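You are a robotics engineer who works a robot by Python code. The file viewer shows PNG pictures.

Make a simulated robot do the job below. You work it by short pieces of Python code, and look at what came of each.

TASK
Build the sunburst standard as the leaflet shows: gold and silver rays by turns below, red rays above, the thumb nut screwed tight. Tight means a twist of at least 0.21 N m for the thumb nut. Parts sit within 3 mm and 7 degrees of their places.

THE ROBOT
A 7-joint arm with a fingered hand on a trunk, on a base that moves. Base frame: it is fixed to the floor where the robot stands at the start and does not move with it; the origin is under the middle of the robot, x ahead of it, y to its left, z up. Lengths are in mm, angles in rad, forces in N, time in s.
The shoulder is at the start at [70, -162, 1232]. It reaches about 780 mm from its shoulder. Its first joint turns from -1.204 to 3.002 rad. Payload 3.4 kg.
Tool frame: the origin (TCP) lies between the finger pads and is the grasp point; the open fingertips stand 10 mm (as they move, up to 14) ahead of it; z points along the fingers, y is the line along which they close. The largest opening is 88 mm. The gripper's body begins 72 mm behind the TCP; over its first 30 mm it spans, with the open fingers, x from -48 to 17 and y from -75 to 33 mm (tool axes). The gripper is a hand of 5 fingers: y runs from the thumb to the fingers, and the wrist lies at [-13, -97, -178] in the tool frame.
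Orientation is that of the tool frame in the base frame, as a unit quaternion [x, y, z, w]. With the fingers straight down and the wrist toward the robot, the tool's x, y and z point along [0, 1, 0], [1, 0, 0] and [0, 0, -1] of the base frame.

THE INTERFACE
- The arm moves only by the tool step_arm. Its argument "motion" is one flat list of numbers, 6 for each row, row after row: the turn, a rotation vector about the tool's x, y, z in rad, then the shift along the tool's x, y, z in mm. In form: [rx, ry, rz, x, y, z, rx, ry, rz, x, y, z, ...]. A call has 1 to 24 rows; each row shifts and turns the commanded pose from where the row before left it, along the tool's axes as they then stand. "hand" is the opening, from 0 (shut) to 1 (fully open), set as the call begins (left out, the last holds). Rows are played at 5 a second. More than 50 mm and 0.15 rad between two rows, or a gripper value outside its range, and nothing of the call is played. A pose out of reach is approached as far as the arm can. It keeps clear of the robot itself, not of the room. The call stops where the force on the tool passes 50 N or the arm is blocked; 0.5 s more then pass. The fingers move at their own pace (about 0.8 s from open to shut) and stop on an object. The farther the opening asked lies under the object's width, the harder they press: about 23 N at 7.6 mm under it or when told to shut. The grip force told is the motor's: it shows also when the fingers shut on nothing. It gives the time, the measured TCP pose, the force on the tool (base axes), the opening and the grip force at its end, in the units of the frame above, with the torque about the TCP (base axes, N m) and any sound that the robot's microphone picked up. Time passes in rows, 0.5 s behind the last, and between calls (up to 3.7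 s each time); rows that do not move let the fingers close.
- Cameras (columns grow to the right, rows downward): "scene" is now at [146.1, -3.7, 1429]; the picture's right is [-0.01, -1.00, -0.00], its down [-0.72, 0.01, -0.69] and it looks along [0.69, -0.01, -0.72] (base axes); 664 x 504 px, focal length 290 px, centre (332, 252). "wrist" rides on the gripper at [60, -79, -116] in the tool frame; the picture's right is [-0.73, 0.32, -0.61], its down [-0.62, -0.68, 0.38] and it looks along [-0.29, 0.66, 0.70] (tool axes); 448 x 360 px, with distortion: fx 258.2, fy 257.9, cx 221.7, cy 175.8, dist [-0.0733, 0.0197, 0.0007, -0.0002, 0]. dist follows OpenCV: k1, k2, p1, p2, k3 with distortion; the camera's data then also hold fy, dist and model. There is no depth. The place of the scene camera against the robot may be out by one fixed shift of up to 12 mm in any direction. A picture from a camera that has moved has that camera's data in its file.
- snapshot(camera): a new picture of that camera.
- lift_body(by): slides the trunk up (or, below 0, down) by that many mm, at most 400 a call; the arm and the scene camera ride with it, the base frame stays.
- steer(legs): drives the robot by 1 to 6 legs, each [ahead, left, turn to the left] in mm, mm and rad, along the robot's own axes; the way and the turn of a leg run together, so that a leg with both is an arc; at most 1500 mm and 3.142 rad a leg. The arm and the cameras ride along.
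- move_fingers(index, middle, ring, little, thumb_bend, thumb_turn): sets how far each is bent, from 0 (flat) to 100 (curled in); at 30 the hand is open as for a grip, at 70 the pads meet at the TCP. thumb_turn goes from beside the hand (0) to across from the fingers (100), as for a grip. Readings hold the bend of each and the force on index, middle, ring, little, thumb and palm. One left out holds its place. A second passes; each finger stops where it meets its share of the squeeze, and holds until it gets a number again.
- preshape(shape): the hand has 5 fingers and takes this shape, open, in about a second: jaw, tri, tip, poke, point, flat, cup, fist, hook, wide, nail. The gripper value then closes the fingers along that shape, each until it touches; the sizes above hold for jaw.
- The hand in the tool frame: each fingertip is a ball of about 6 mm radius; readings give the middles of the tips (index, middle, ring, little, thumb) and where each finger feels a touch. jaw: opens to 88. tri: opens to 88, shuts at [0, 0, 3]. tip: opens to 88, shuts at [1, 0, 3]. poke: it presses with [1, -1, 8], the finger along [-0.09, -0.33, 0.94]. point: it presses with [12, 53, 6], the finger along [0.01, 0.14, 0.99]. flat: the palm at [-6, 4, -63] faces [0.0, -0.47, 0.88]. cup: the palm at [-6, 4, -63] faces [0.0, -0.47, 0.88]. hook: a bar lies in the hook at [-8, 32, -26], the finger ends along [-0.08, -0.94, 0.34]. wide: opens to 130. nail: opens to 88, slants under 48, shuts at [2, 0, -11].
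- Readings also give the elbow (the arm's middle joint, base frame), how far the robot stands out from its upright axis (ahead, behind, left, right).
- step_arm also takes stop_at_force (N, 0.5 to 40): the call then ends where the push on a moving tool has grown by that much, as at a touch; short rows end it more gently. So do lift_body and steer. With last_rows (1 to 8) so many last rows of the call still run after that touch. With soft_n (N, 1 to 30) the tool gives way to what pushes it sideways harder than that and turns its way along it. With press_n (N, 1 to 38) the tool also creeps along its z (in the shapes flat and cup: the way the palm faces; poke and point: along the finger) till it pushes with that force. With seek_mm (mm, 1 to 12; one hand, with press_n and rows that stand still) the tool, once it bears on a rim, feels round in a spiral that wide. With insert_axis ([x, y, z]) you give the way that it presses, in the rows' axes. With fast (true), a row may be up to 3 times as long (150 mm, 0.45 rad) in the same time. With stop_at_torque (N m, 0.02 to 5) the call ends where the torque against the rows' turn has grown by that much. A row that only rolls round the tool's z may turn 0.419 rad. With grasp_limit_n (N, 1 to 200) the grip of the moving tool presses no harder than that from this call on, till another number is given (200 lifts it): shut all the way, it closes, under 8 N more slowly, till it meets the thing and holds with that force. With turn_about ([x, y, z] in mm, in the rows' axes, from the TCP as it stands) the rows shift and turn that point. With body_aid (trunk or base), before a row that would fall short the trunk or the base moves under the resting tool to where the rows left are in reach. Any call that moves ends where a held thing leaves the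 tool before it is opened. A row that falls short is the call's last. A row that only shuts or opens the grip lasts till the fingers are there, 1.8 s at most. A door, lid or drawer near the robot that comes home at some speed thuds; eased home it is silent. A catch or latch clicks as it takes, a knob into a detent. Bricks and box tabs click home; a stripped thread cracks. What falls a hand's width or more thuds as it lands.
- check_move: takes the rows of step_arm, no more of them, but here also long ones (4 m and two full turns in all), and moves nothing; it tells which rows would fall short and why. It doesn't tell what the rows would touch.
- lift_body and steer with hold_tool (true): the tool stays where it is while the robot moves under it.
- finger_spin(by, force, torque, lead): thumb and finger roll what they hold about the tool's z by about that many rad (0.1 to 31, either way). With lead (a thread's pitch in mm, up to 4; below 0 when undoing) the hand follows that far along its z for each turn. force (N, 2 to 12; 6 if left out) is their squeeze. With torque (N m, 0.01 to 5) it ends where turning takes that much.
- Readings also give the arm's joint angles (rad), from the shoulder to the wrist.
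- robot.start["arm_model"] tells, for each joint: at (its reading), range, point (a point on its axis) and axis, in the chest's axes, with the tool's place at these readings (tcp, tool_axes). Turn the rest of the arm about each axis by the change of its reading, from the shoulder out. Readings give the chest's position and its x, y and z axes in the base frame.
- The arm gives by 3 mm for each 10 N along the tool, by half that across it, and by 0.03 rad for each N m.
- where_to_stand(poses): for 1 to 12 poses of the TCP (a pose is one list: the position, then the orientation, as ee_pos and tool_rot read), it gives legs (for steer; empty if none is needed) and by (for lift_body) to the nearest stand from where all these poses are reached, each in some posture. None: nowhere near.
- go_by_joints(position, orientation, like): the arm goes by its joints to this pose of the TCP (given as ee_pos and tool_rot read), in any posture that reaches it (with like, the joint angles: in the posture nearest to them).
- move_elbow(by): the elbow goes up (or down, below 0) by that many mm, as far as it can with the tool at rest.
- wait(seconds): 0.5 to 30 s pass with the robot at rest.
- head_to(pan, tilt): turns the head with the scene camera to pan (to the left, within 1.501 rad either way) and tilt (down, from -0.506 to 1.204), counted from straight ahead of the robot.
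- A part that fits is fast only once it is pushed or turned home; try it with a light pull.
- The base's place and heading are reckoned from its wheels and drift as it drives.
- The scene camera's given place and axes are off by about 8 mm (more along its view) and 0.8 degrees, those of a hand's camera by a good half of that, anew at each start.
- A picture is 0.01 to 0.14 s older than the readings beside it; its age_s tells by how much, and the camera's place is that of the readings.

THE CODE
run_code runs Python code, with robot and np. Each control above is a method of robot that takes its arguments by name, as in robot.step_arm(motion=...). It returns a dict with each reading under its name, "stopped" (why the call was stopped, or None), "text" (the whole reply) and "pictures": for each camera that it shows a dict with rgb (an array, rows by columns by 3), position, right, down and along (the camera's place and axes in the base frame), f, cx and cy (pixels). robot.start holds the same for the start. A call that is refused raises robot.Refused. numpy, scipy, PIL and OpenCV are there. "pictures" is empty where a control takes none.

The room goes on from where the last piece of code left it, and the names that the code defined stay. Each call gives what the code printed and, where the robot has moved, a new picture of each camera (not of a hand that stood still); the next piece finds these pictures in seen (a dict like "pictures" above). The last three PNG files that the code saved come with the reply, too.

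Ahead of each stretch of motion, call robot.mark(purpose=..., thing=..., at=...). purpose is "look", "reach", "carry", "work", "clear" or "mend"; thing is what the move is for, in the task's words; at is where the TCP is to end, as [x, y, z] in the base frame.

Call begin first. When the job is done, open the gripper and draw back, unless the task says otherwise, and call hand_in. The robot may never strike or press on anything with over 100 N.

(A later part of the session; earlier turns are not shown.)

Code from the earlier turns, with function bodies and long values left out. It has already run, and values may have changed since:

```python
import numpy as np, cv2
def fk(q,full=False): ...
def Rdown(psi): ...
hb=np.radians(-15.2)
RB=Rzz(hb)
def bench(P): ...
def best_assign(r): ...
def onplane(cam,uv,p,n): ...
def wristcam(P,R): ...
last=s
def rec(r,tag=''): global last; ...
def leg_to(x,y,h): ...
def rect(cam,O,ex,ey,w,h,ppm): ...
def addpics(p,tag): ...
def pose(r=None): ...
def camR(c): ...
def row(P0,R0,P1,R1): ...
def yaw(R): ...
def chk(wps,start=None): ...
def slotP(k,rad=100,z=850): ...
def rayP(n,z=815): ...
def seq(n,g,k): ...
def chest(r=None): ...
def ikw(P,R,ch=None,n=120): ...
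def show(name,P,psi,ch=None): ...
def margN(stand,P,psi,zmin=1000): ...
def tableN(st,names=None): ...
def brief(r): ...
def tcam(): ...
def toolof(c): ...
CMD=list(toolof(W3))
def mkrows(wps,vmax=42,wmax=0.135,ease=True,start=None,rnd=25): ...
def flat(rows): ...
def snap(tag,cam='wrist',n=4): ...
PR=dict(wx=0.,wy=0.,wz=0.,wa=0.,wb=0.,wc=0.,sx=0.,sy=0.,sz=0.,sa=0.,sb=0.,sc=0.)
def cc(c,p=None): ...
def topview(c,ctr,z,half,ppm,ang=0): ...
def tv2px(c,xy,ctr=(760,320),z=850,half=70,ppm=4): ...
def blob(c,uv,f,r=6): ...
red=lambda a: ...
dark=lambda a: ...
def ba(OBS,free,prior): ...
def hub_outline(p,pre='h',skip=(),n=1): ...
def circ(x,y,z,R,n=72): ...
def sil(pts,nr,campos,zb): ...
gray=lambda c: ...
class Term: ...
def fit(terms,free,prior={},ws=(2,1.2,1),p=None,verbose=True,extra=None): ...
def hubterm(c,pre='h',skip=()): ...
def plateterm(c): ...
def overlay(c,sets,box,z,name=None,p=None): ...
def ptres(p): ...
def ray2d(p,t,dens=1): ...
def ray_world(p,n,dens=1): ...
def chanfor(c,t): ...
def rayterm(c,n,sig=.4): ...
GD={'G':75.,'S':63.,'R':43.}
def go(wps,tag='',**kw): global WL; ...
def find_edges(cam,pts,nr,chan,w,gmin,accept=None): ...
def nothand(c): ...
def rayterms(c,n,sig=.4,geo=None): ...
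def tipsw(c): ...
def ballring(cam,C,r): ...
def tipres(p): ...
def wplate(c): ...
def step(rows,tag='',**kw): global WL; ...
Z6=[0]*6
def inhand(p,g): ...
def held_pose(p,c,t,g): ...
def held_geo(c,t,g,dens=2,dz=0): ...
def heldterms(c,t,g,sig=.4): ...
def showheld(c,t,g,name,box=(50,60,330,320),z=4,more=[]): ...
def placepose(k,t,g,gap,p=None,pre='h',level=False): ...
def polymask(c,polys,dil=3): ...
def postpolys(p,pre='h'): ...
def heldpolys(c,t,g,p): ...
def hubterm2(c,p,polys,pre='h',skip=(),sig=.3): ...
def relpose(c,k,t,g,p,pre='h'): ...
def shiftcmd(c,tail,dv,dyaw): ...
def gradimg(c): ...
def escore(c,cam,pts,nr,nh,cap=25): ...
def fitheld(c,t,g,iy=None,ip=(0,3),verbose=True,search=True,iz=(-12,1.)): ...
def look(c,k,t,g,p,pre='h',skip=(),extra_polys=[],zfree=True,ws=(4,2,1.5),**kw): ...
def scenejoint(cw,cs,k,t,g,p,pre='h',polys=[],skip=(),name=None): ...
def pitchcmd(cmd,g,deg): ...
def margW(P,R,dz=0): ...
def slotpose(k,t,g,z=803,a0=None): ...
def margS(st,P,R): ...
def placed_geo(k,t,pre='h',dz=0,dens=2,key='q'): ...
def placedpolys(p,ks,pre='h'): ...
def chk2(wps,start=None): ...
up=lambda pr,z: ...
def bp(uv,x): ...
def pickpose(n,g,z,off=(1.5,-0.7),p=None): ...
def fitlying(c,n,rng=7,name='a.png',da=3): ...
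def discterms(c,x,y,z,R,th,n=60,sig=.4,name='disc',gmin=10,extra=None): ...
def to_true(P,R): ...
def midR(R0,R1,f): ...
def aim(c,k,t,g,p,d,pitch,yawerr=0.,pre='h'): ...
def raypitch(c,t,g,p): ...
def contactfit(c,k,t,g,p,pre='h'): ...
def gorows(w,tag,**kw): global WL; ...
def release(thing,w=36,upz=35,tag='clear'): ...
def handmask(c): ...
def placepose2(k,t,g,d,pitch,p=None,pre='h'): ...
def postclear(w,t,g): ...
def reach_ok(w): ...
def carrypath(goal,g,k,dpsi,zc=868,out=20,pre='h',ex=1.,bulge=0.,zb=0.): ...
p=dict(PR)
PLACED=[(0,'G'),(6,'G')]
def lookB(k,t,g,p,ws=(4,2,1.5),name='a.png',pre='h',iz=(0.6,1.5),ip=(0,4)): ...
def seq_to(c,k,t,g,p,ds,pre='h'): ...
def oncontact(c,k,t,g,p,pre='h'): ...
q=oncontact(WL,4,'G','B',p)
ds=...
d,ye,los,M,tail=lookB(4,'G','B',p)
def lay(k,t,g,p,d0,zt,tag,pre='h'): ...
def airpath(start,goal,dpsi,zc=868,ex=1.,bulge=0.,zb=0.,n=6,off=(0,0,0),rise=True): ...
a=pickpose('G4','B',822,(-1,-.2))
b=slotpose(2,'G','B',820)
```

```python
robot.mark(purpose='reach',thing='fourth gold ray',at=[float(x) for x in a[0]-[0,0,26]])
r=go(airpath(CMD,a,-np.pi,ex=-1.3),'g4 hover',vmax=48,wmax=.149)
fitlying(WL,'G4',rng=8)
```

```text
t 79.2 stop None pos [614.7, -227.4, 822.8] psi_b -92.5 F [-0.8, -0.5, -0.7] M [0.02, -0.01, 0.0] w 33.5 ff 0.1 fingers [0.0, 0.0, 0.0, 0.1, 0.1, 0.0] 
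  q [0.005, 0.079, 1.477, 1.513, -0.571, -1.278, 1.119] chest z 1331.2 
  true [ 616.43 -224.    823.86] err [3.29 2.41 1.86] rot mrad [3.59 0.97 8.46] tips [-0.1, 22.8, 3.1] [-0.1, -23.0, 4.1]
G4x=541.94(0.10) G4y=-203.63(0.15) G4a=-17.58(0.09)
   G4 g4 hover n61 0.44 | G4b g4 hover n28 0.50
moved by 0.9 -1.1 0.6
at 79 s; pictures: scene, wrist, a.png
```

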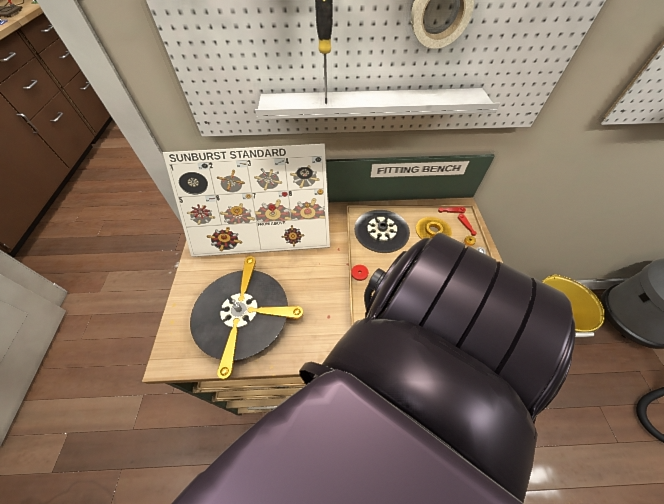

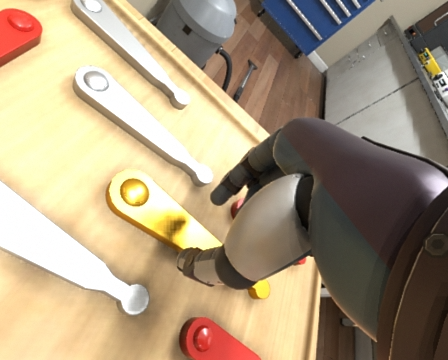

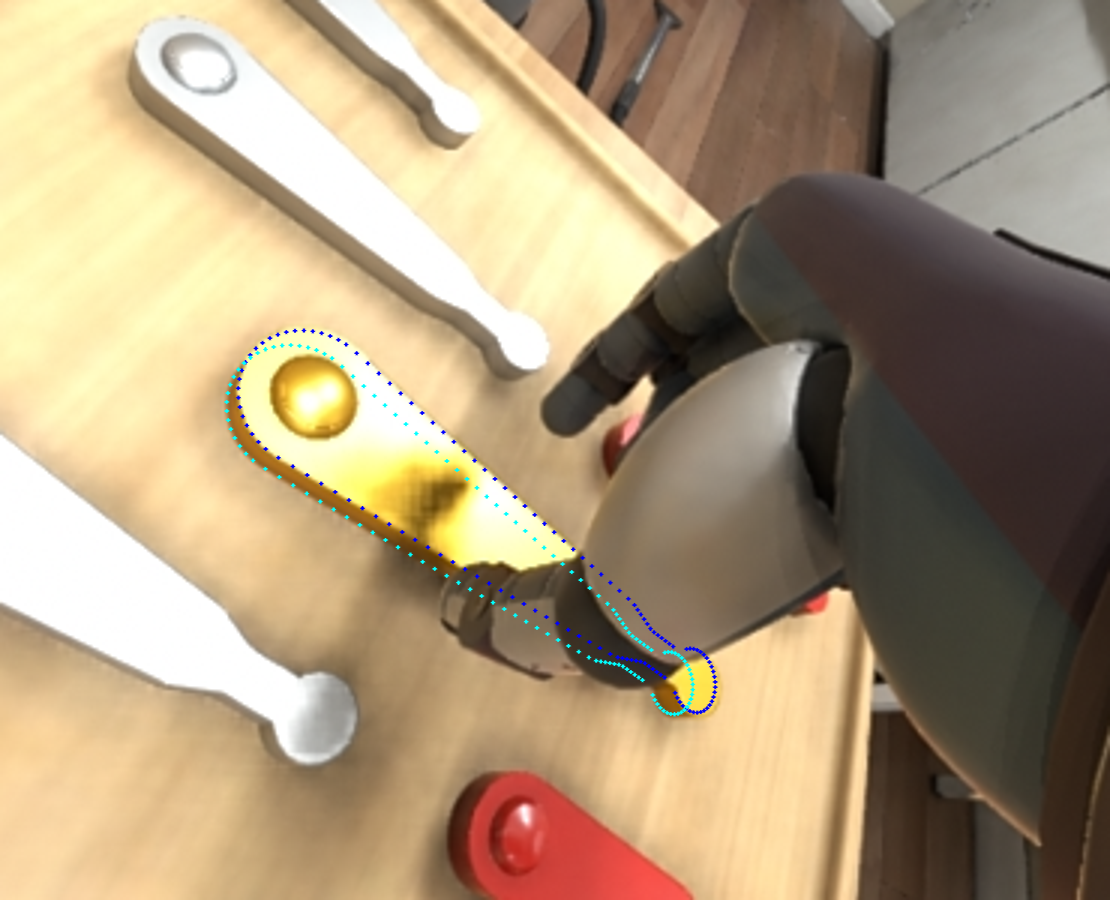

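```python
def pick(n,g,xo=None,tag='',zfree=True,lim=6):
    global WP
    t=n[0];q=dict(PR);q[n+'z']=794.
    if zfree:
        geo=lambda p:ray_world(p,n,2)
        fit(rayterms(WL,n),[n+'x',n+'y',n+'a',n+'z'],{n+'z':(794.,1.)},p=q,ws=(2,1.5,1.2))
    xo=(-1. if g=='B' else 1.) if xo is None else xo
    P,R=pickpose(n,g,q[n+'z']+3.6,(xo,-0.4),q)
    c=to_true(P,R);r=gorows([(CMD[0]+(c[0]-CMD[0])*np.array([fx,fx,fz]),midR(CMD[1],c[1],fx)) for fx,fz in ((.55,.35),(1,.72),(1,.92),(1,1))],tag+' down')
    if r is None:return None
    r=step([Z6]*3,tag+' press',press_n=2.5);print(r['touch'],r.get('mean force'))
    tz=[x[2] for x in r['touch'] if x is not None]
    if not tz or min(tz)<7.5:
        print('tips not on the tray');return None
    r=step([Z6]*4,tag+' shut',press_n=2.5,hand=0,grasp_limit_n=lim);print(r['touch'])
    CMD[:]=toolof(WL);WP=WL;fitheld(WL,t,g,iz=(0.6,1.5));showheld(WL,t,g,'a.png',(50,90,350,340));return r
r=pick('G4','B',tag='g4')
```

```text
G4x=542.49(0.10) G4y=-202.03(0.13) G4a=-17.79(0.07) G4z=796.66(0.16)
   G4 g4 hover n72 0.27 | G4b g4 hover n27 0.20
t 80.6 stop None pos [613.8, -228.9, 799.6] psi_b -93.0 F [-0.9, 0.2, 1.0] M [-0.02, 0.03, -0.01] w 33.5 ff 0.1 fingers [0.1, 0.1, 0.1, 0.0, 0.0, 0.0] 
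  q [0.007, 0.091, 1.477, 1.401, -0.599, -1.197, 1.187] chest z 1331.2 
  true [ 615.42 -225.83  798.12] tips [-0.1, 22.8, 3.1] [-0.1, -23.0, 4.1]
  err [ 3.97  2.21 -0.28]
t 81.6 stop None pos [613.3, -229.1, 796.6] psi_b -93.0 F [-0.1, -0.2, 0.0] M [-0.01, 0.0, -0.01] w 33.5 ff 0.1 fingers [0.0, 0.1, 0.0, 0.0, 0.2, 0.1] 
  q [0.007, 0.093, 1.477, 1.391, -0.6, -1.189, 1.192] chest z 1331.2 
  true [ 616.29 -225.08  795.29] tips [-0.1, 22.8, 3.1] [-0.1, -23.0, 4.1]
Traceback (most recent call last):
  File "code77", line 18, in <module>
    r=pick('G4','B',tag='g4')
  File "code77", line 12, in pick
    r=step([Z6]*3,tag+' press',press_n=2.5);print(r['touch'],r.get('mean force'))
                                                  ~^^^^^^^^^
KeyError: 'touch'
at 82 s; pictures: scene, wrist
```

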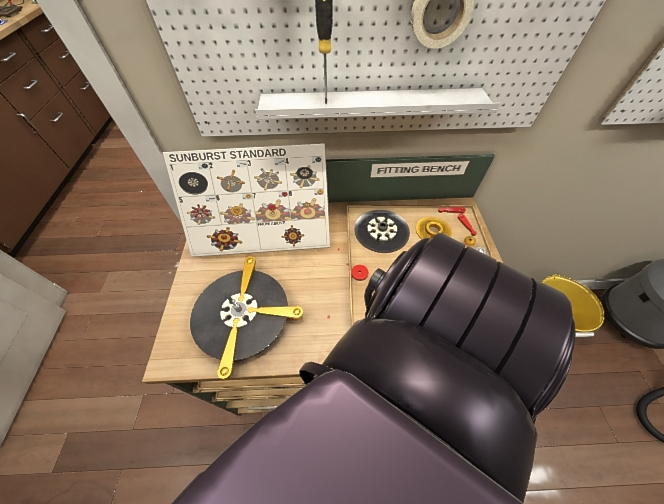

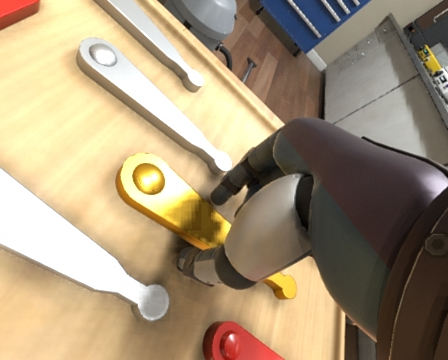

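```python
def pressdown(tag,zmin=7.5,tries=3):
    for i in range(tries):
        r=step([Z6]*(3 if i==0 else 2),tag+' press',press_n=3);tc=r.get('touch') or [];print(tc,r.get('mean force'))
        tz=[x[2] for x in tc if x is not None]
        if tz:return min(tz)>=zmin
    return False
def shut(t,g,tag,lim=6):
    global WP
    r=step([Z6]*4,tag+' shut',press_n=2.5,hand=0,grasp_limit_n=lim);print(r.get('touch'))
    CMD[:]=toolof(WL);WP=WL;fitheld(WL,t,g,iz=(1.,1.5));showheld(WL,t,g,'a.png',(50,90,350,340));return r
def pick(n,g,xo=None,tag='',lim=6,yo=-0.4):
    xo=(-1. if g=='B' else 1.) if xo is None else xo
    P,R=pickpose(n,g,797.,(xo,yo))
    c=to_true(P,R);r=gorows([(CMD[0]+(c[0]-CMD[0])*np.array([fx,fx,fz]),midR(CMD[1],c[1],fx)) for fx,fz in ((.55,.35),(1,.72),(1,.92),(1,1))],tag+' down')
    if r is None:return None
    if not pressdown(tag):print('tips not on the tray');return None
    return shut(n[0],g,tag,lim)
if pressdown('g4',tries=2):r=shut('G','B','g4')
```

```text
t 82.4 stop None pos [613.9, -229.0, 795.2] psi_b -93.0 F [0.4, 0.0, 3.9] M [0.12, -0.06, 0.0] w 33.5 ff 0.0 fingers [0.1, 0.0, 0.1, 0.0, 3.7, 0.0] 
  q [0.007, 0.093, 1.477, 1.389, -0.599, -1.187, 1.192] chest z 1331.3 
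  true [ 616.21 -224.49  795.09] tips [-0.1, 22.8, 3.1] [-0.1, -23.0, 4.1]
[None, None, None, None, [3.5, -26.3, 10.0]] [0.25, -0.12, 2.26]
t 83.8 stop None pos [614.7, -228.9, 796.3] psi_b -93.0 F [0.2, 1.3, 2.1] M [0.05, -0.01, -0.01] w 17.9 ff 5.6 fingers [5.9, 0.1, 0.0, 0.0, 8.3, 0.0] 
  q [0.009, 0.094, 1.477, 1.389, -0.6, -1.19, 1.192] chest z 1331.2 
  true [ 617.83 -226.04  795.17] tips [1.0, 14.9, 2.9] [-0.4, -17.2, 3.9]
[[1.0, 9.8, 3.1], None, None, None, [0.4, -14.9, 4.3]]
ix=-0.98(0.08) iy=-1.91(0.18) iz=1.17(0.33) ia=2.93(0.15) ip=-0.04(0.25) ir=0.44(0.44)
   top g4 shut n72 0.35 | bot g4 shut n26 0.31
at 84 s; pictures: scene, wrist, a.png
```

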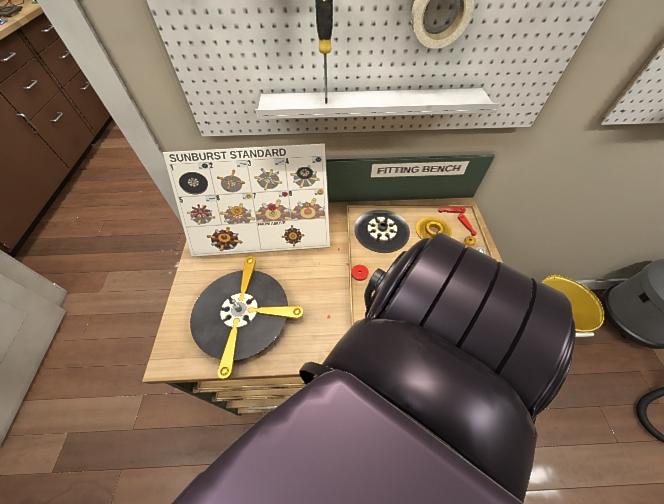

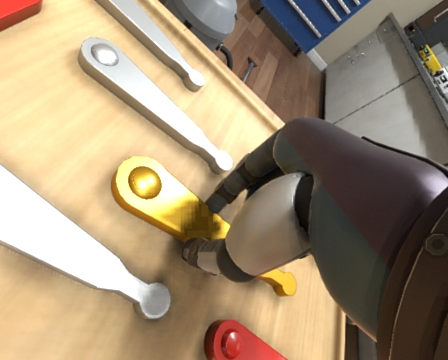

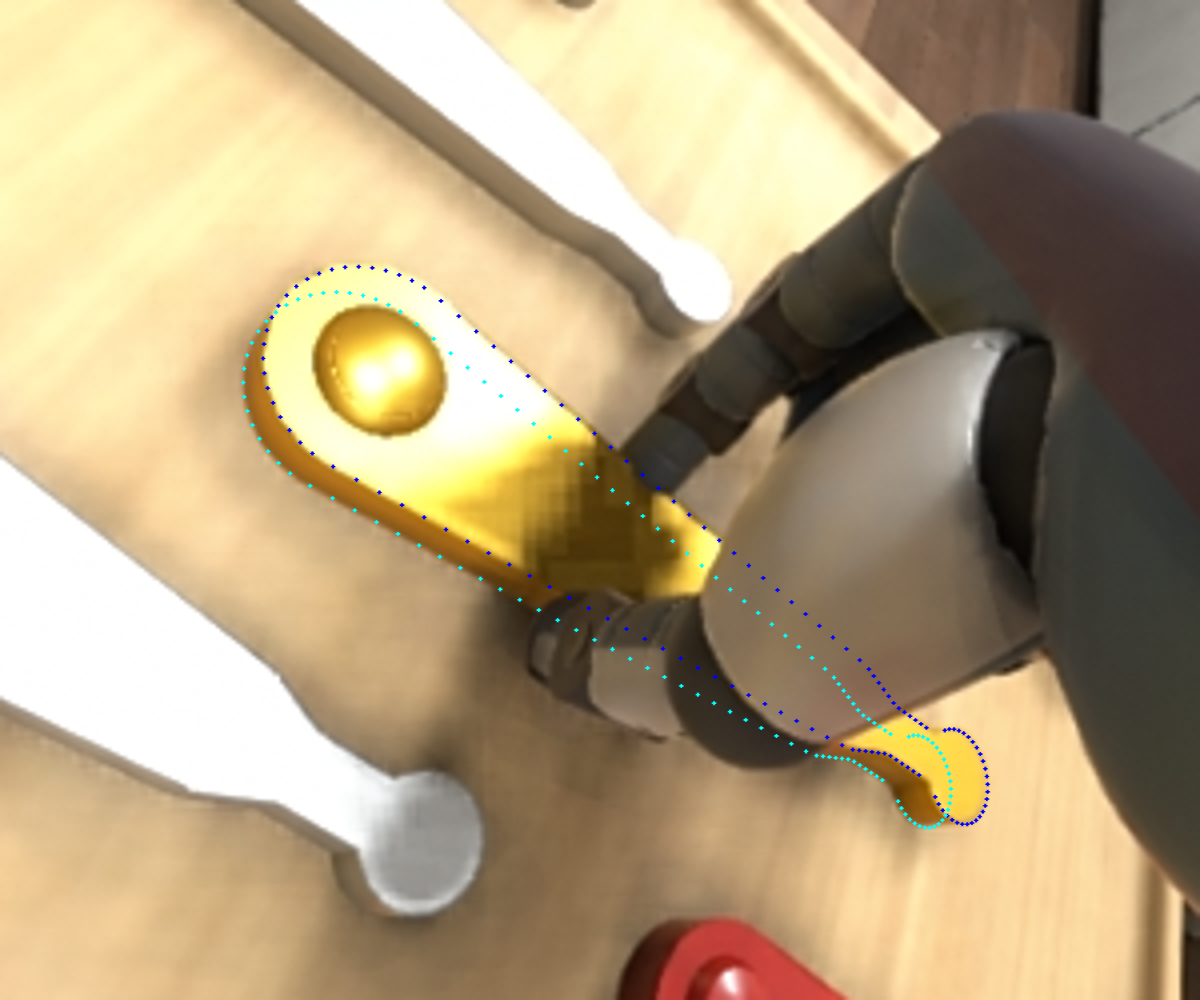

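```python
def carry(k,t,g,dpsi,tag,thing,zc=868,pre='h',opts=((1,0),(1.4,0),(1,40),(1.4,50),(1,80),(1.4,90),(-1.3,60),(1,120)),d=None,dry=False):
    d=d or ((5,2,8) if g=='B' else (2,-4,8))
    goal=placepose2(k,t,g,d,5.,pre=pre);a=np.radians(PR[pre+'a']+45*k)
    for ex,bu in opts:
        w=[(CMD[0]+[0,0,10],CMD[1])]+airpath((CMD[0]+[0,0,10],CMD[1]),goal,dpsi,zc=zc,ex=ex,bulge=bu,off=(10*np.cos(a),10*np.sin(a),0))
        w[1]=(np.array([w[1][0][0],w[1][0][1],min(w[1][0][2],CMD[0][2]+42)]),w[1][1])
        n,cl=postclear(w,t,g);ok=reach_ok(w);print(ex,bu,n,cl,ok[:150])
        if ok.startswith('every') and cl>=24:break
    else:return None
    if dry:return w
    robot.mark(purpose='carry',thing=thing,at=[float(x) for x in goal[0]-[0,0,20]])
    return go(w,tag+' over',vmax=48,wmax=.149,rnd=20)
PR.update(hx=750.,hy=333.,hz=817.,ha=-18.8)
r=carry(2,'G','B',np.pi/2,'g4','fourth gold ray',zc=900)
if r:p=dict(PR);d,ye,los,M,tail=lookB(2,'G','B',p,ws=(8,5,3,1.5))
```

```text
1 0 21 17 would fall short: row 12, 13, 14, 15, 16, 18 (row 12: joint 2, 3 at its end (1 is at the shoulder); short by 42.0 mm and 0.087 rad; another posture of
1.4 0 21 17 would fall short: row 12, 13, 14, 15, 16, 17, 18 (row 12: joint 2, 3 at its end (1 is at the shoulder); short by 42.0 mm and 0.07 rad; another posture
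1 40 21 19 would fall short: row 13, 14, 15, 16, 17, 18 (row 13: joint 2, 3 at its end (1 is at the shoulder); short by 30.0 mm and 0.07 rad; another posture of 
1.4 50 21 19 would fall short: row 13, 14, 15, 16, 17, 18, 19 (row 13: joint 2, 3 at its end (1 is at the shoulder); short by 15.0 mm and 0.017 rad; another postur
1 80 21 21 every row is in reach
1.4 90 22 22 would fall short: row 14, 15, 16, 17, 18, 19, 20 (row 14: joint 2 at its end (1 is at the shoulder); short by 5.0 mm and 0.017 rad; another posture of
-1.3 60 21 22 would fall short: row 14, 15, 16, 17, 18, 19 (row 14: joint 2, 3 at its end (1 is at the shoulder); short by 7.0 mm and 0.017 rad; another posture of 
1 120 22 24 would fall short: row 17, 18, 19, 20 (row 17: joint 2, 3 at its end (1 is at the shoulder); short by 40.0 mm and 0.087 rad; another posture of the arm
at 84 s; pictures: scene, wrist
```

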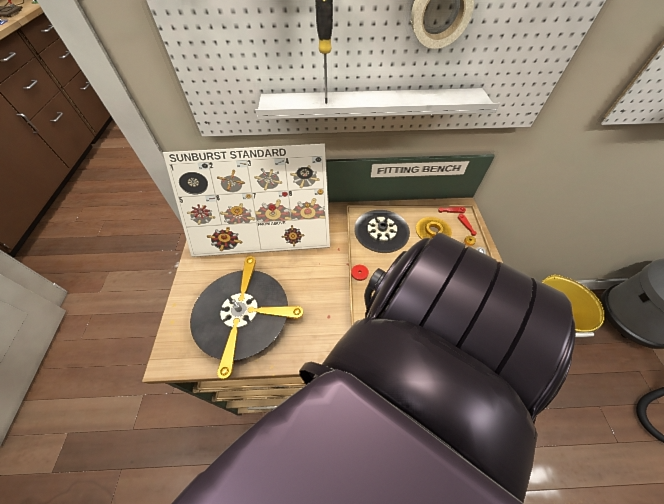

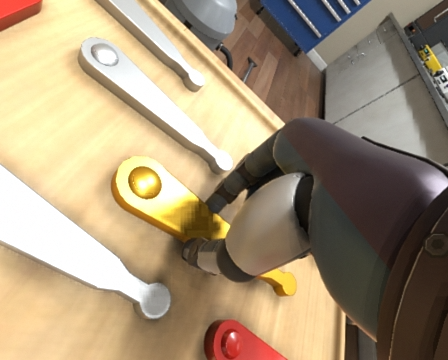

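```python
def fkw(q,ch=None):
    cp,cR=ch or chest();P,R,ps,_=fk(q,True);return cp+cR@P,cR@R,ps@cR.T+cp
def jplan(goal,q0=None,mmin=.15,ch=None,nshow=6,fam=True):
    q0=np.array(last['joint angles'] if q0 is None else q0);q,m,el=ikw(*goal,ch=ch,n=180)
    ok=(m>mmin)&(el[:,2]>980)&(q[:,1]>0.05)
    if fam:ok&=(q[:,2]<0)&(q[:,0]<2.2)
    q,m,el=q[ok],m[ok],el[ok];c=np.abs(q-q0).max(1)+.3*np.abs(q-q0).sum(1)-3*np.minimum(m,.5);o=np.argsort(c)
    for i in o[:nshow]:print(q[i],'m %.2f'%m[i],'elz %d'%el[i,2])
    return q[o[0]] if len(o) else None
def jpath(q0,q1,ch=None):
    for f in np.linspace(0,1,11):
        P,R,ps=fkw(np.array(q0)+(np.array(q1)-q0)*f,ch);print('%.1f'%f,bench(P),'tilt %.0f'%np.degrees(np.arccos(-R[2,2])),'psi %.0f'%np.degrees(yaw(R)-hb),'elbow',bench(ps[3]))
goal=placepose2(2,'G','B',(5,2,8),5.)
q,m,el=ikw(*goal,n=72);print(np.c_[q,m,el[:,2]][(m>.05)&(q[:,5]<0)])
qs=np.array(last['joint angles']);qg=jplan(up(goal,50));jpath(qs,qg)
```

```text
[[   1.26    0.05   -2.45    0.94    1.1    -1.      2.47    0.12 1215.65]
 [   1.23    0.08   -2.36    0.94    1.04   -1.04    2.45    0.2  1210.03]
 [   1.21    0.1    -2.28    0.94    0.97   -1.07    2.42    0.28 1204.04]
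 [   1.18    0.13   -2.2     0.94    0.91   -1.11    2.39    0.31 1197.7 ]
 [   1.15    0.15   -2.12    0.94    0.85   -1.14    2.36    0.27 1191.07]
 [   1.12    0.16   -2.03    0.94    0.79   -1.17    2.33    0.24 1184.2 ]
 [   1.08    0.18   -1.95    0.94    0.72   -1.2     2.3     0.21 1177.14]
 [   1.05    0.19   -1.86    0.94    0.66   -1.23    2.26    0.18 1169.95]
 [   1.01    0.2    -1.78    0.94    0.59   -1.25    2.23    0.16 1162.68]
 [   0.97    0.21   -1.69    0.94    0.53   -1.28    2.19    0.14 1155.38]
 [   0.94    0.21   -1.6     0.94    0.46   -1.3     2.15    0.12 1148.12]
 [   0.9     0.21   -1.51    0.94    0.4    -1.32    2.11    0.1  1140.94]
 [   0.86    0.2    -1.43    0.94    0.33   -1.33    2.07    0.08 1133.9 ]
 [   0.83    0.2    -1.34    0.94    0.27   -1.34    2.03    0.07 1127.05]
 [   0.79    0.19   -1.26    0.94    0.2    -1.35    1.98    0.06 1120.46]
 [   0.76    0.18   -1.17    0.94    0.13   -1.36    1.94    0.05 1114.15]
 [   0.63    0.1    -0.84    0.94   -0.14   -1.36    1.77    0.05 1092.84]
 [   0.61    0.07   -0.75    0.94   -0.2    -1.35    1.72    0.06 1088.68]
 [   0.58    0.04   -0.67    0.94   -0.27   -1.34    1.68    0.07 1085.06]
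 [   0.56    0.01   -0.59    0.94   -0.34   -1.33    1.64    0.08 1082.01]
 [   0.54   -0.02   -0.51    0.94   -0.4    -1.31    1.6     0.1  1079.55]
 [   0.52   -0.05   -0.44    0.94   -0.47   -1.3     1.56    0.12 1077.7 ]
 [   0.51   -0.08   -0.36    0.94   -0.53   -1.28    1.52    0.14 1076.47]
 [   0.5    -0.12   -0.28    0.94   -0.6    -1.25    1.48    0.16 1075.87]
 [   0.49   -0.15   -0.2     0.94   -0.66   -1.23    1.44    0.19 1075.91]
 [   0.48   -0.19   -0.12    0.94   -0.72   -1.2     1.41    0.21 1076.58]
 [   0.48   -0.23   -0.04    0.94   -0.79   -1.17    1.37    0.18 1077.88]
 [   0.48   -0.26    0.04    0.94   -0.85   -1.14    1.34    0.14 1079.81]
 [   0.48   -0.3     0.12    0.94   -0.91   -1.11    1.31    0.1  1082.34]
 [   0.49   -0.33    0.2     0.94   -0.98   -1.07    1.28    0.07 1085.45]]
[ 1.28  0.23 -2.11  1.18  0.88 -1.25  2.4 ] m 0.16 elz 1228
[ 1.29  0.22 -2.14  1.18  0.9  -1.24  2.42] m 0.18 elz 1232
[ 1.32  0.2  -2.21  1.18  0.95 -1.2   2.44] m 0.21 elz 1239
[ 1.31  0.21 -2.17  1.18  0.92 -1.22  2.43] m 0.19 elz 1235
[ 1.34  0.19 -2.24  1.18  0.97 -1.19  2.46] m 0.23 elz 1242
[ 1.35  0.18 -2.27  1.18  0.99 -1.17  2.47] m 0.25 elz 1246
0.0 [651.83 -57.6  798.01] tilt 0 psi -93 elbow [ 428.22  181.1  1026.39]
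0.1 [772.37 112.27 804.07] tilt 16 psi -78 elbow [ 459.22  217.95 1031.38]
0.2 [834.89 295.95 845.39] tilt 29 psi -62 elbow [ 485.97  254.67 1042.81]
0.3 [837.   467.29 905.1 ] tilt 40 psi -44 elbow [ 508.05  289.46 1059.47]
0.4 [789.25 606.19 962.59] tilt 47 psi -27 elbow [ 525.69  320.87 1079.85]
0.5 [ 712.25  701.46 1000.09] tilt 49 psi -12 elbow [ 539.69  347.89 1102.5 ]
0.6 [ 631.65  751.02 1007.92] tilt 46 psi -2 elbow [ 551.25  370.01 1126.28]
0.7 [571.96 759.75 987.07] tilt 40 psi 3 elbow [ 561.7   387.11 1150.6 ]
0.8 [551.04 736.32 948.59] tilt 30 psi 3 elbow [ 572.21  399.34 1175.43]
0.9 [576.45 690.01 910.17] tilt 17 psi -1 elbow [ 583.51  406.96 1201.26]
1.0 [644.23 628.43 891.12] tilt 5 psi -6 elbow [ 595.77  410.21 1228.89]
at 84 s; pictures: none, as the robot has not moved
```

```python
a=np.radians(PR['ha']+90);st=(CMD[0]+[0,0,10],CMD[1])
w=[st]+airpath(st,goal,np.pi/2,zc=900,ex=1,bulge=80,off=(10*np.cos(a),10*np.sin(a),0));w[1]=(np.array([w[1][0][0],w[1][0][1],CMD[0][2]+42]),w[1][1])
print(reach_ok(w+[(goal[0]+[-3,-5,-20],goal[1])]))
robot.mark(purpose='carry',thing='fourth gold ray',at=[float(x) for x in goal[0]-[0,0,20]])
r=go(w,'g4 over',rnd=25)
if r:p=dict(PR);d,ye,los,M,tail=lookB(2,'G','B',p,ws=(8,5,3,1.5))
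```

```text
every row is in reach
t 90.8 stop None pos [780.4, 434.5, 842.4] psi_b -6.6 F [0.5, 0.3, 0.2] M [0.0, -0.01, 0.0] w 17.2 ff 5.9 fingers [6.1, 0.0, 0.1, 0.1, 6.0, 0.1] 
  q [1.157, 0.155, -2.122, 0.995, 0.841, -1.166, 2.398] chest z 1331.7 
  true [780.41 437.35 841.99] err [-5.32 -0.48  1.05] rot mrad [ 0.46  2.05 -1.59] tips [0.3, 14.0, 3.2] [0.9, -17.0, 2.7]
ix=0.24(0.08) iy=-2.11(0.17) iz=1.30(0.30) ia=0.57(0.14) ip=-0.29(0.24) ir=0.12(0.41)
   top g4 over n72 0.17 | bot g4 over n27 0.45
hx=749.69(0.05) hy=334.56(0.26) ha=-18.98(0.10) hz=816.19(0.24)
   hub g4 over n86 0.20
tail-key [2.79 9.52 9.56] yaw -2.29 los [-0.85 -0.5  -1.  ] hits at [-5.37  4.76  0.  ]
pitch 5.2
at 91 s; pictures: scene, wrist, a.png
```

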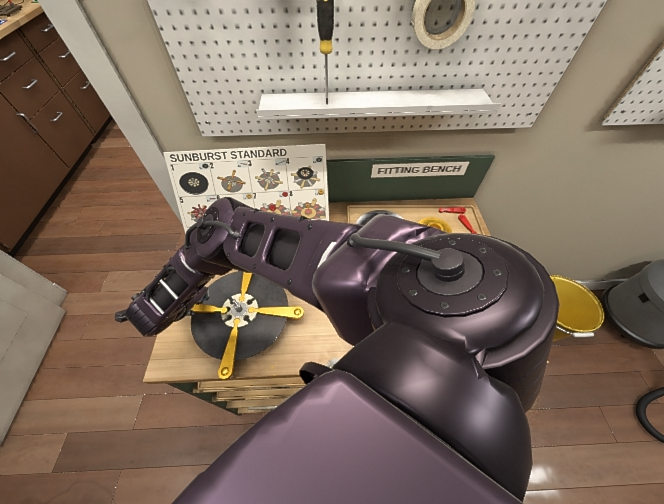

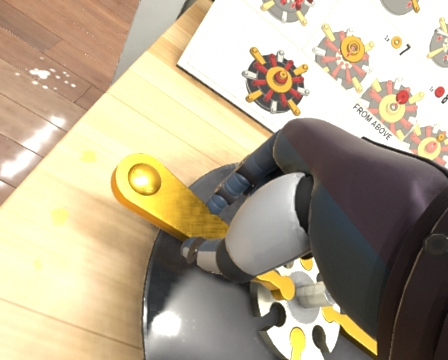

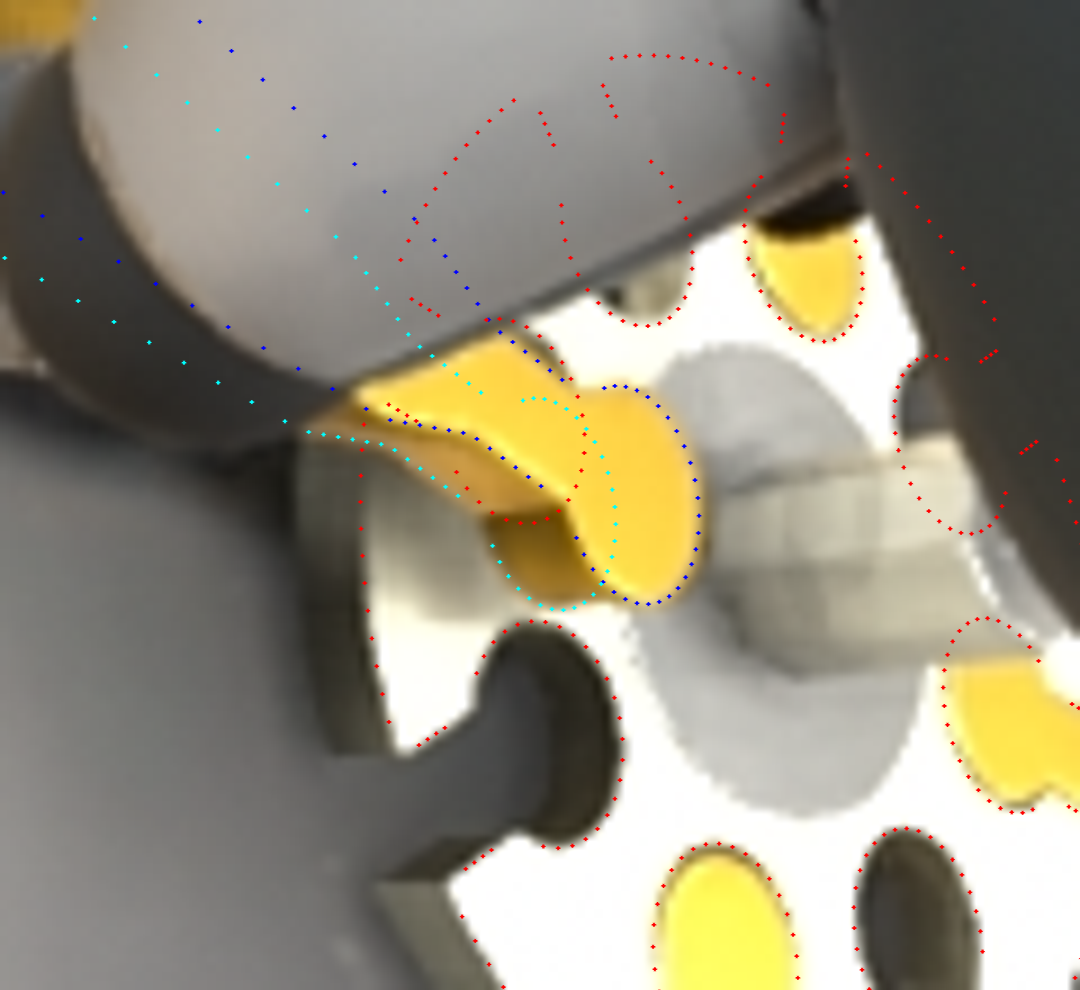

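```python
def near(k,t,g,p,d,los,tag,pre='h',zend=-0.3,pitch=5.5,h=(0.8,0,0)):
    h=np.array(h,float);z0=max(d[2]*.55,3)
    ds=[list(h-los*z)+[pitch] for z in (z0,2.8,1.2,zend)]
    ds[0][0]=(ds[0][0]*3+d[0])/4;ds[0][1]=(ds[0][1]*3+d[1])/4
    return gorows(seq_to(WL,k,t,g,p,ds,pre),tag+' near')
r=near(2,'G','B',p,d,los,'g4')
d,ye,los,M,tail=lookB(2,'G','B',p)
```

```text
t 92.1 stop None pos [786.1, 431.6, 831.0] psi_b -4.3 F [0.0, -1.4, 0.0] M [-0.02, -0.02, -0.01] w 17.2 ff 5.7 fingers [6.2, 0.0, 0.1, 0.0, 6.0, 0.1] 
  q [1.117, 0.18, -2.072, 0.983, 0.761, -1.15, 2.358] chest z 1328.7 
  true [784.48 432.03 831.36] tips [0.3, 14.0, 3.2] [0.9, -17.0, 2.7]
  err [-6.86 -1.55 -0.09]
ix=0.20(0.08) iy=-2.04(0.18) iz=1.35(0.32) ia=0.76(0.15) ip=-0.28(0.25) ir=0.21(0.42)
   top g4 near n73 0.21 | bot g4 near n27 0.58
hx=749.10(0.05) hy=333.62(0.25) ha=-18.96(0.09) hz=815.86(0.23)
   hub g4 near n79 0.16
tail-key [ 0.02  0.25 -0.92] yaw 0.23 los [-0.83 -0.55 -1.  ] hits at [0.79 0.75 0.  ]
pitch 5.3
at 92 s; pictures: scene, wrist, a.png
```

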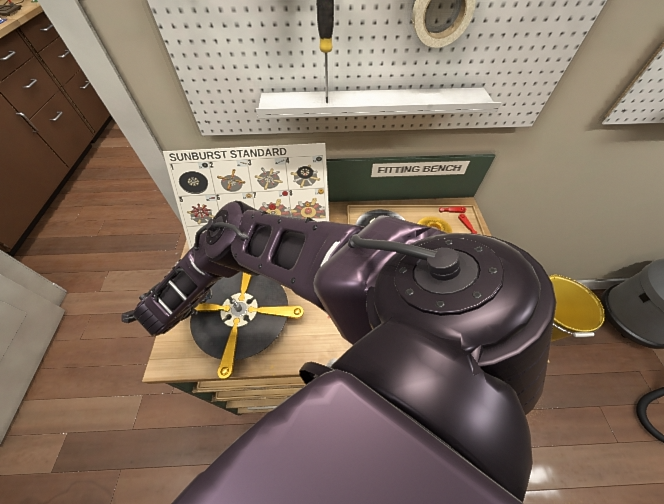

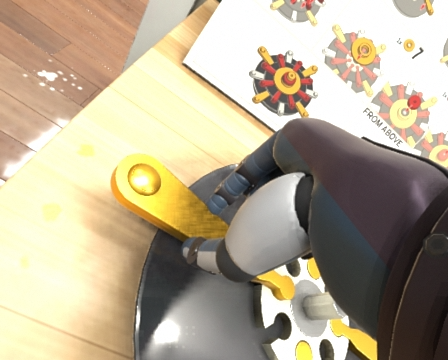

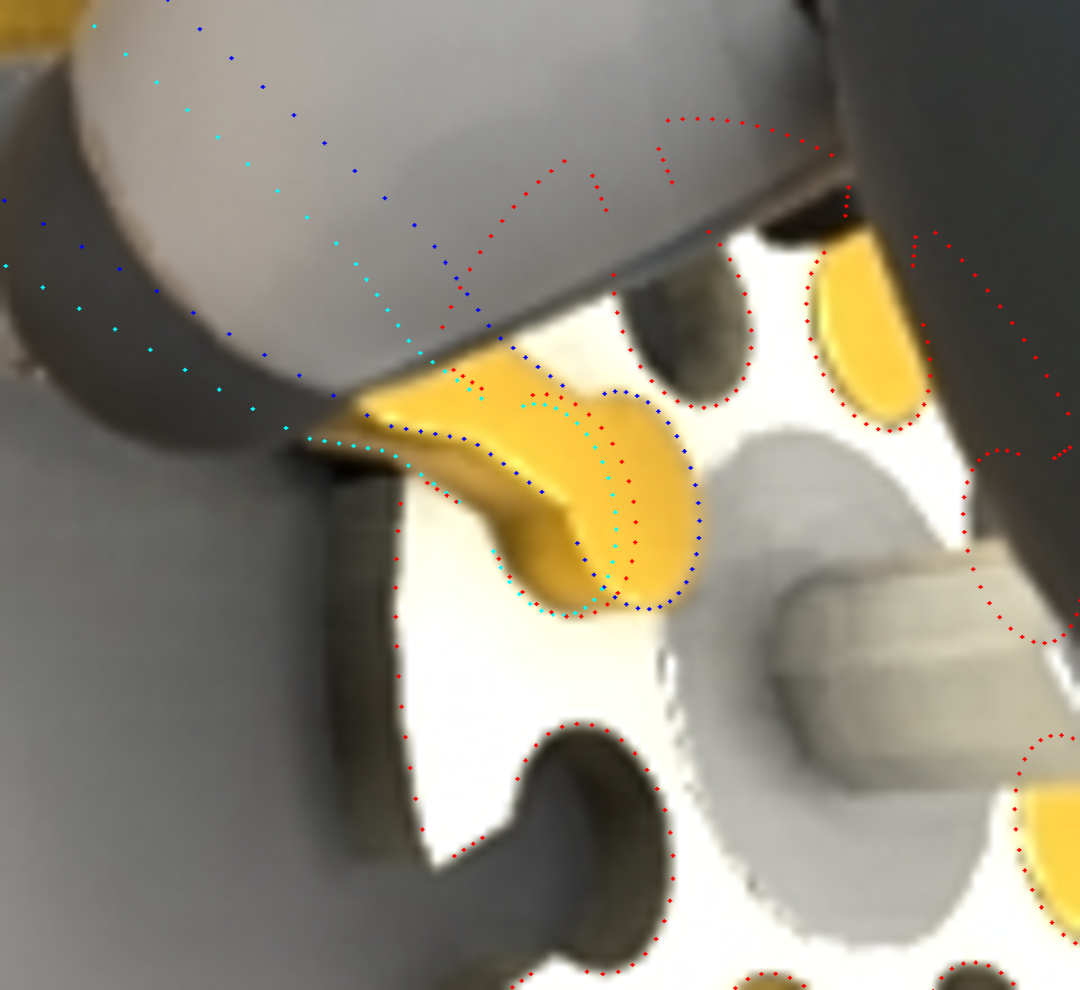

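```python
ds=[(-0.3,-0.1,-2.,5.3),(-0.4,-0.4,-3.5,5.),(-0.1,0.,-5.2,4.),(0,0,-6.5,3.)]
r=gorows(seq_to(WL,2,'G','B',p,ds),'g4 in')
d,ye,los,M,tail=lookB(2,'G','B',p)
```

```text
t 93.4 stop None pos [786.6, 431.8, 823.2] psi_b -4.3 F [-0.3, 0.0, -0.5] M [0.03, 0.02, -0.03] w 17.2 ff 6.3 fingers [6.0, 0.1, 0.0, 0.0, 6.0, 0.0] 
  q [1.091, 0.138, -2.061, 0.878, 0.796, -1.133, 2.283] chest z 1328.8 
  true [787.43 432.36 823.8 ] tips [0.3, 14.0, 3.2] [0.9, -17.0, 2.7]
  err [-4.62 -1.59  0.89]
ix=0.30(0.08) iy=-2.21(0.19) iz=1.11(0.32) ia=0.08(0.16) ip=-0.25(0.25) ir=0.34(0.41)
   top g4 in n73 0.17 | bot g4 in n21 0.53
hx=750.52(0.05) hy=333.32(0.28) ha=-18.79(0.09) hz=816.71(0.24)
   hub g4 in n81 0.18
tail-key [ 0.64 -0.02 -6.41] yaw -0.60 los [-0.9  -0.55 -1.  ] hits at [6.4  3.52 0.  ]
pitch 3.2
at 93 s; pictures: scene, wrist, a.png
```

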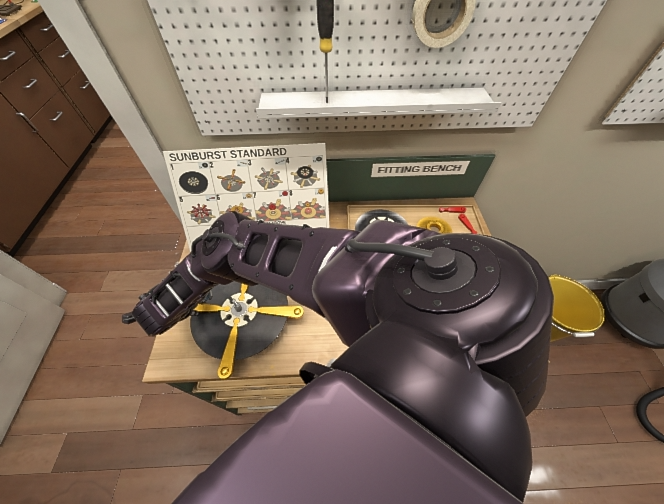

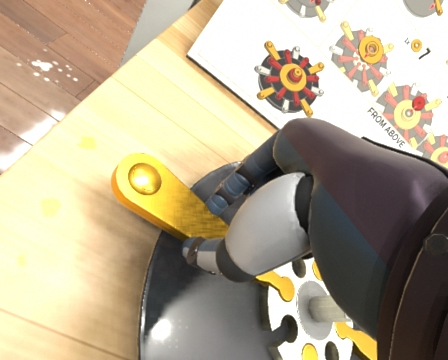

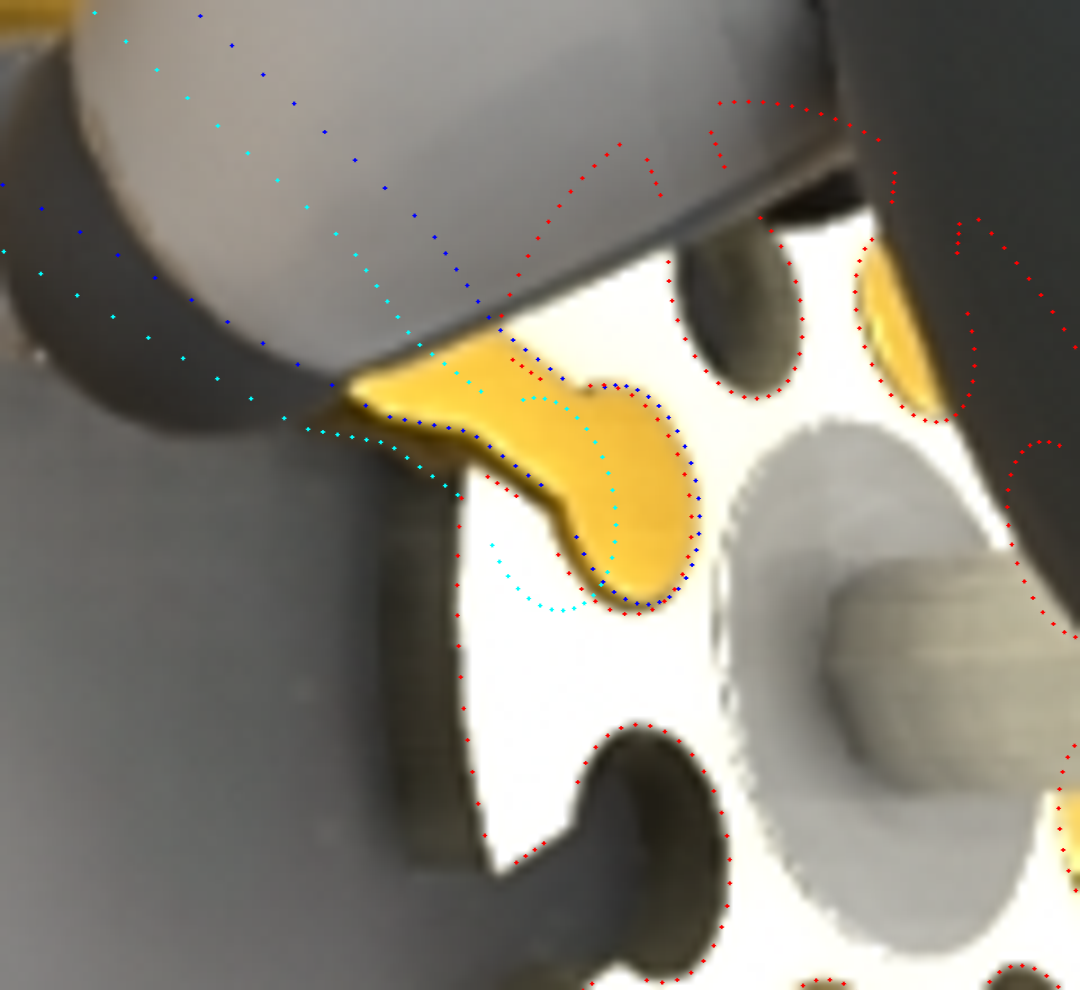

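```python
r=lay(2,'G','B',p,d,2.3,'g4 lay')
r=release('fourth gold ray',w=32,upz=45,tag='g4 clear');PLACED.append((2,'G'))
GD['S']=66.
dzs=(-200,-160,-130,-100,-70,-40,0);print(dzs)
for k in (1,3,5,7):print('s',k,*[(g,np.array([margW(*slotpose(k,'S',g,825),dz) for dz in dzs])) for g in 'AB'])
for n in ('S1','S2','S3','S4'):print(n,*[(g,np.array([margW(*pickpose(n,g,796),dz) for dz in dzs])) for g in 'AB'])
```

```text
t 94.1 stop None pos [786.3, 433.4, 820.2] psi_b -3.8 F [-0.4, -0.5, 0.0] M [-0.01, 0.01, -0.01] w 17.2 ff 6.2 fingers [6.0, 0.1, 0.0, 0.0, 6.2, 0.0] 
  q [1.068, 0.089, -2.051, 0.77, 0.845, -1.133, 2.178] chest z 1328.8 
  true [786.86 434.57 819.4 ] tips [0.3, 14.0, 3.2] [0.9, -17.0, 2.7]
  err [-4.67 -0.26  1.27]
[[0.9, 10.6, 3.5], None, None, None, [0.7, -13.0, 2.5]]
t 96.5 stop None pos [785.8, 433.4, 863.3] psi_b -3.8 F [-0.1, 0.1, -0.3] M [0.03, 0.02, -0.02] w 31.0 ff 0.1 fingers [0.0, 0.0, 0.0, 0.0, 0.0, 0.0] 
  q [1.178, 0.188, -2.023, 1.035, 0.838, -1.267, 2.234] chest z 1328.8 
  true [784.94 434.67 862.71] tips [0.2, 22.2, 2.7] [0.1, -23.4, 3.2]
  err [-6.6  -0.16 -0.41]
(-200, -160, -130, -100, -70, -40, 0)
s 1 ('A', array([0.49, 0.51, 0.51, 0.32, 0.1 , 0.  , 0.  ])) ('B', array([0.01, 0.03, 0.06, 0.04, 0.  , 0.  , 0.  ]))
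s 3 ('A', array([0, 0, 0, 0, 0, 0, 0])) ('B', array([0.26, 0.27, 0.26, 0.27, 0.3 , 0.35, 0.39]))
s 5 ('A', array([0.07, 0.08, 0.07, 0.06, 0.06, 0.08, 0.11])) ('B', array([0.41, 0.49, 0.56, 0.64, 0.72, 0.82, 0.93]))
s 7 ('A', array([0.37, 0.45, 0.5 , 0.54, 0.57, 0.62, 0.68])) ('B', array([0.  , 0.  , 0.  , 0.01, 0.  , 0.  , 0.  ]))
S1 ('A', array([0.66, 0.7 , 0.69, 0.64, 0.66, 0.65, 0.35])) ('B', array([0.48, 0.33, 0.12, 0.16, 0.27, 0.36, 0.44]))
S2 ('A', array([0.38, 0.32, 0.28, 0.31, 0.25, 0.  , 0.  ])) ('B', array([0.56, 0.61, 0.52, 0.44, 0.48, 0.53, 0.59]))
S3 ('A', array([0, 0, 0, 0, 0, 0, 0])) ('B', array([0.63, 0.74, 0.81, 0.75, 0.74, 0.78, 0.57]))
S4 ('A', array([0, 0, 0, 0, 0, 0, 0])) ('B', array([0.77, 0.8 , 0.  , 0.43, 0.19, 0.  , 0.  ]))
at 97 s; pictures: scene, wrist
```

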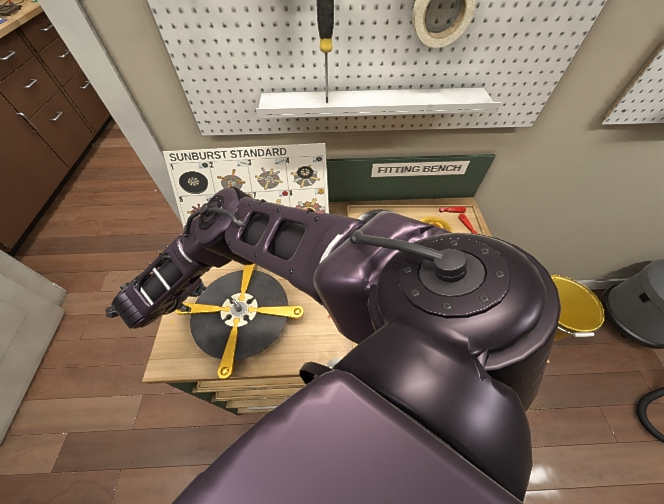

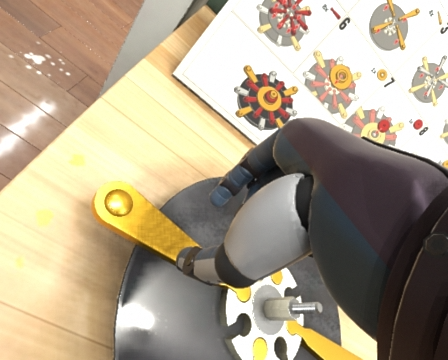

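```python
CMD[:]=toolof(WL)
for n in ('S1','S2'):PR[n+'x']+=3.;PR[n+'y']-=3.5
a=pickpose('S1','A',822,(1,-.4));ah=up(a,115)
for ex,bu in ((1,0),(1,50),(1.4,50),(-1.4,50)):
    st=(CMD[0]+[0,0,45],CMD[1]);w=[st]+airpath(st,ah,np.pi/2,zc=900,ex=ex,bulge=bu)[:-2]+[ah];ok=reach_ok(w);print(ex,bu,ok[:200],postclear(w,'S','A'))
    if ok.startswith('every'):break
robot.mark(purpose='reach',thing='first silver ray',at=[float(x) for x in a[0]-[0,0,26]])
def lift(by,tag):
    global WL
    r=rec(robot.lift_body(by=float(by)),tag);brief(r);WL=snap(tag);CMD[0]=CMD[0]+[0,0,by];print('  true',toolof(WL)[0],CMD[0]);return r
r=go(w,'s1 high',vmax=48,wmax=.149)
if r:
    r=lift(-115,'s1 hover');fitlying(WL,'S1',rng=8)
```

```text
1 0 every row is in reach (16, 36)
t 100.5 stop None pos [733.2, -114.8, 936.2] psi_b 85.7 F [0.1, 0.3, -0.4] M [0.02, 0.0, 0.0] w 31.0 ff 0.0 fingers [0.0, 0.0, 0.1, 0.1, 0.0, 0.0] 
  q [1.244, 1.801, -2.314, 1.382, -0.01, 0.703, 0.915] chest z 1330.4 
  true [ 732.79 -115.66  935.4 ] err [ 0.66 -4.   -1.6 ] rot mrad [ 3.05 -6.86 -1.94] tips [0.2, 22.2, 2.7] [0.1, -23.4, 3.2]
t 102.5 stop None pos [731.9, -113.9, 820.7] psi_b 85.7 F [-0.4, -0.3, 0.1] M [-0.01, -0.03, 0.02] w 31.0 ff 0.1 fingers [0.1, 0.0, 0.0, 0.0, 0.0, 0.0] 
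  q [1.297, 1.799, -2.361, 1.375, -0.017, 0.703, 0.916] chest z 1218.1 
  true [ 733.12 -116.03  820.26] [ 732.14 -111.66  822.  ]
S1x=667.33(0.09) S1y=-92.54(0.06) S1a=-18.90(0.09)
   S1 s1 hover n93 0.31 | S1b s1 hover n34 0.13
moved by -1.4 -2.6 0.3
at 102 s; pictures: scene, wrist, a.png
```

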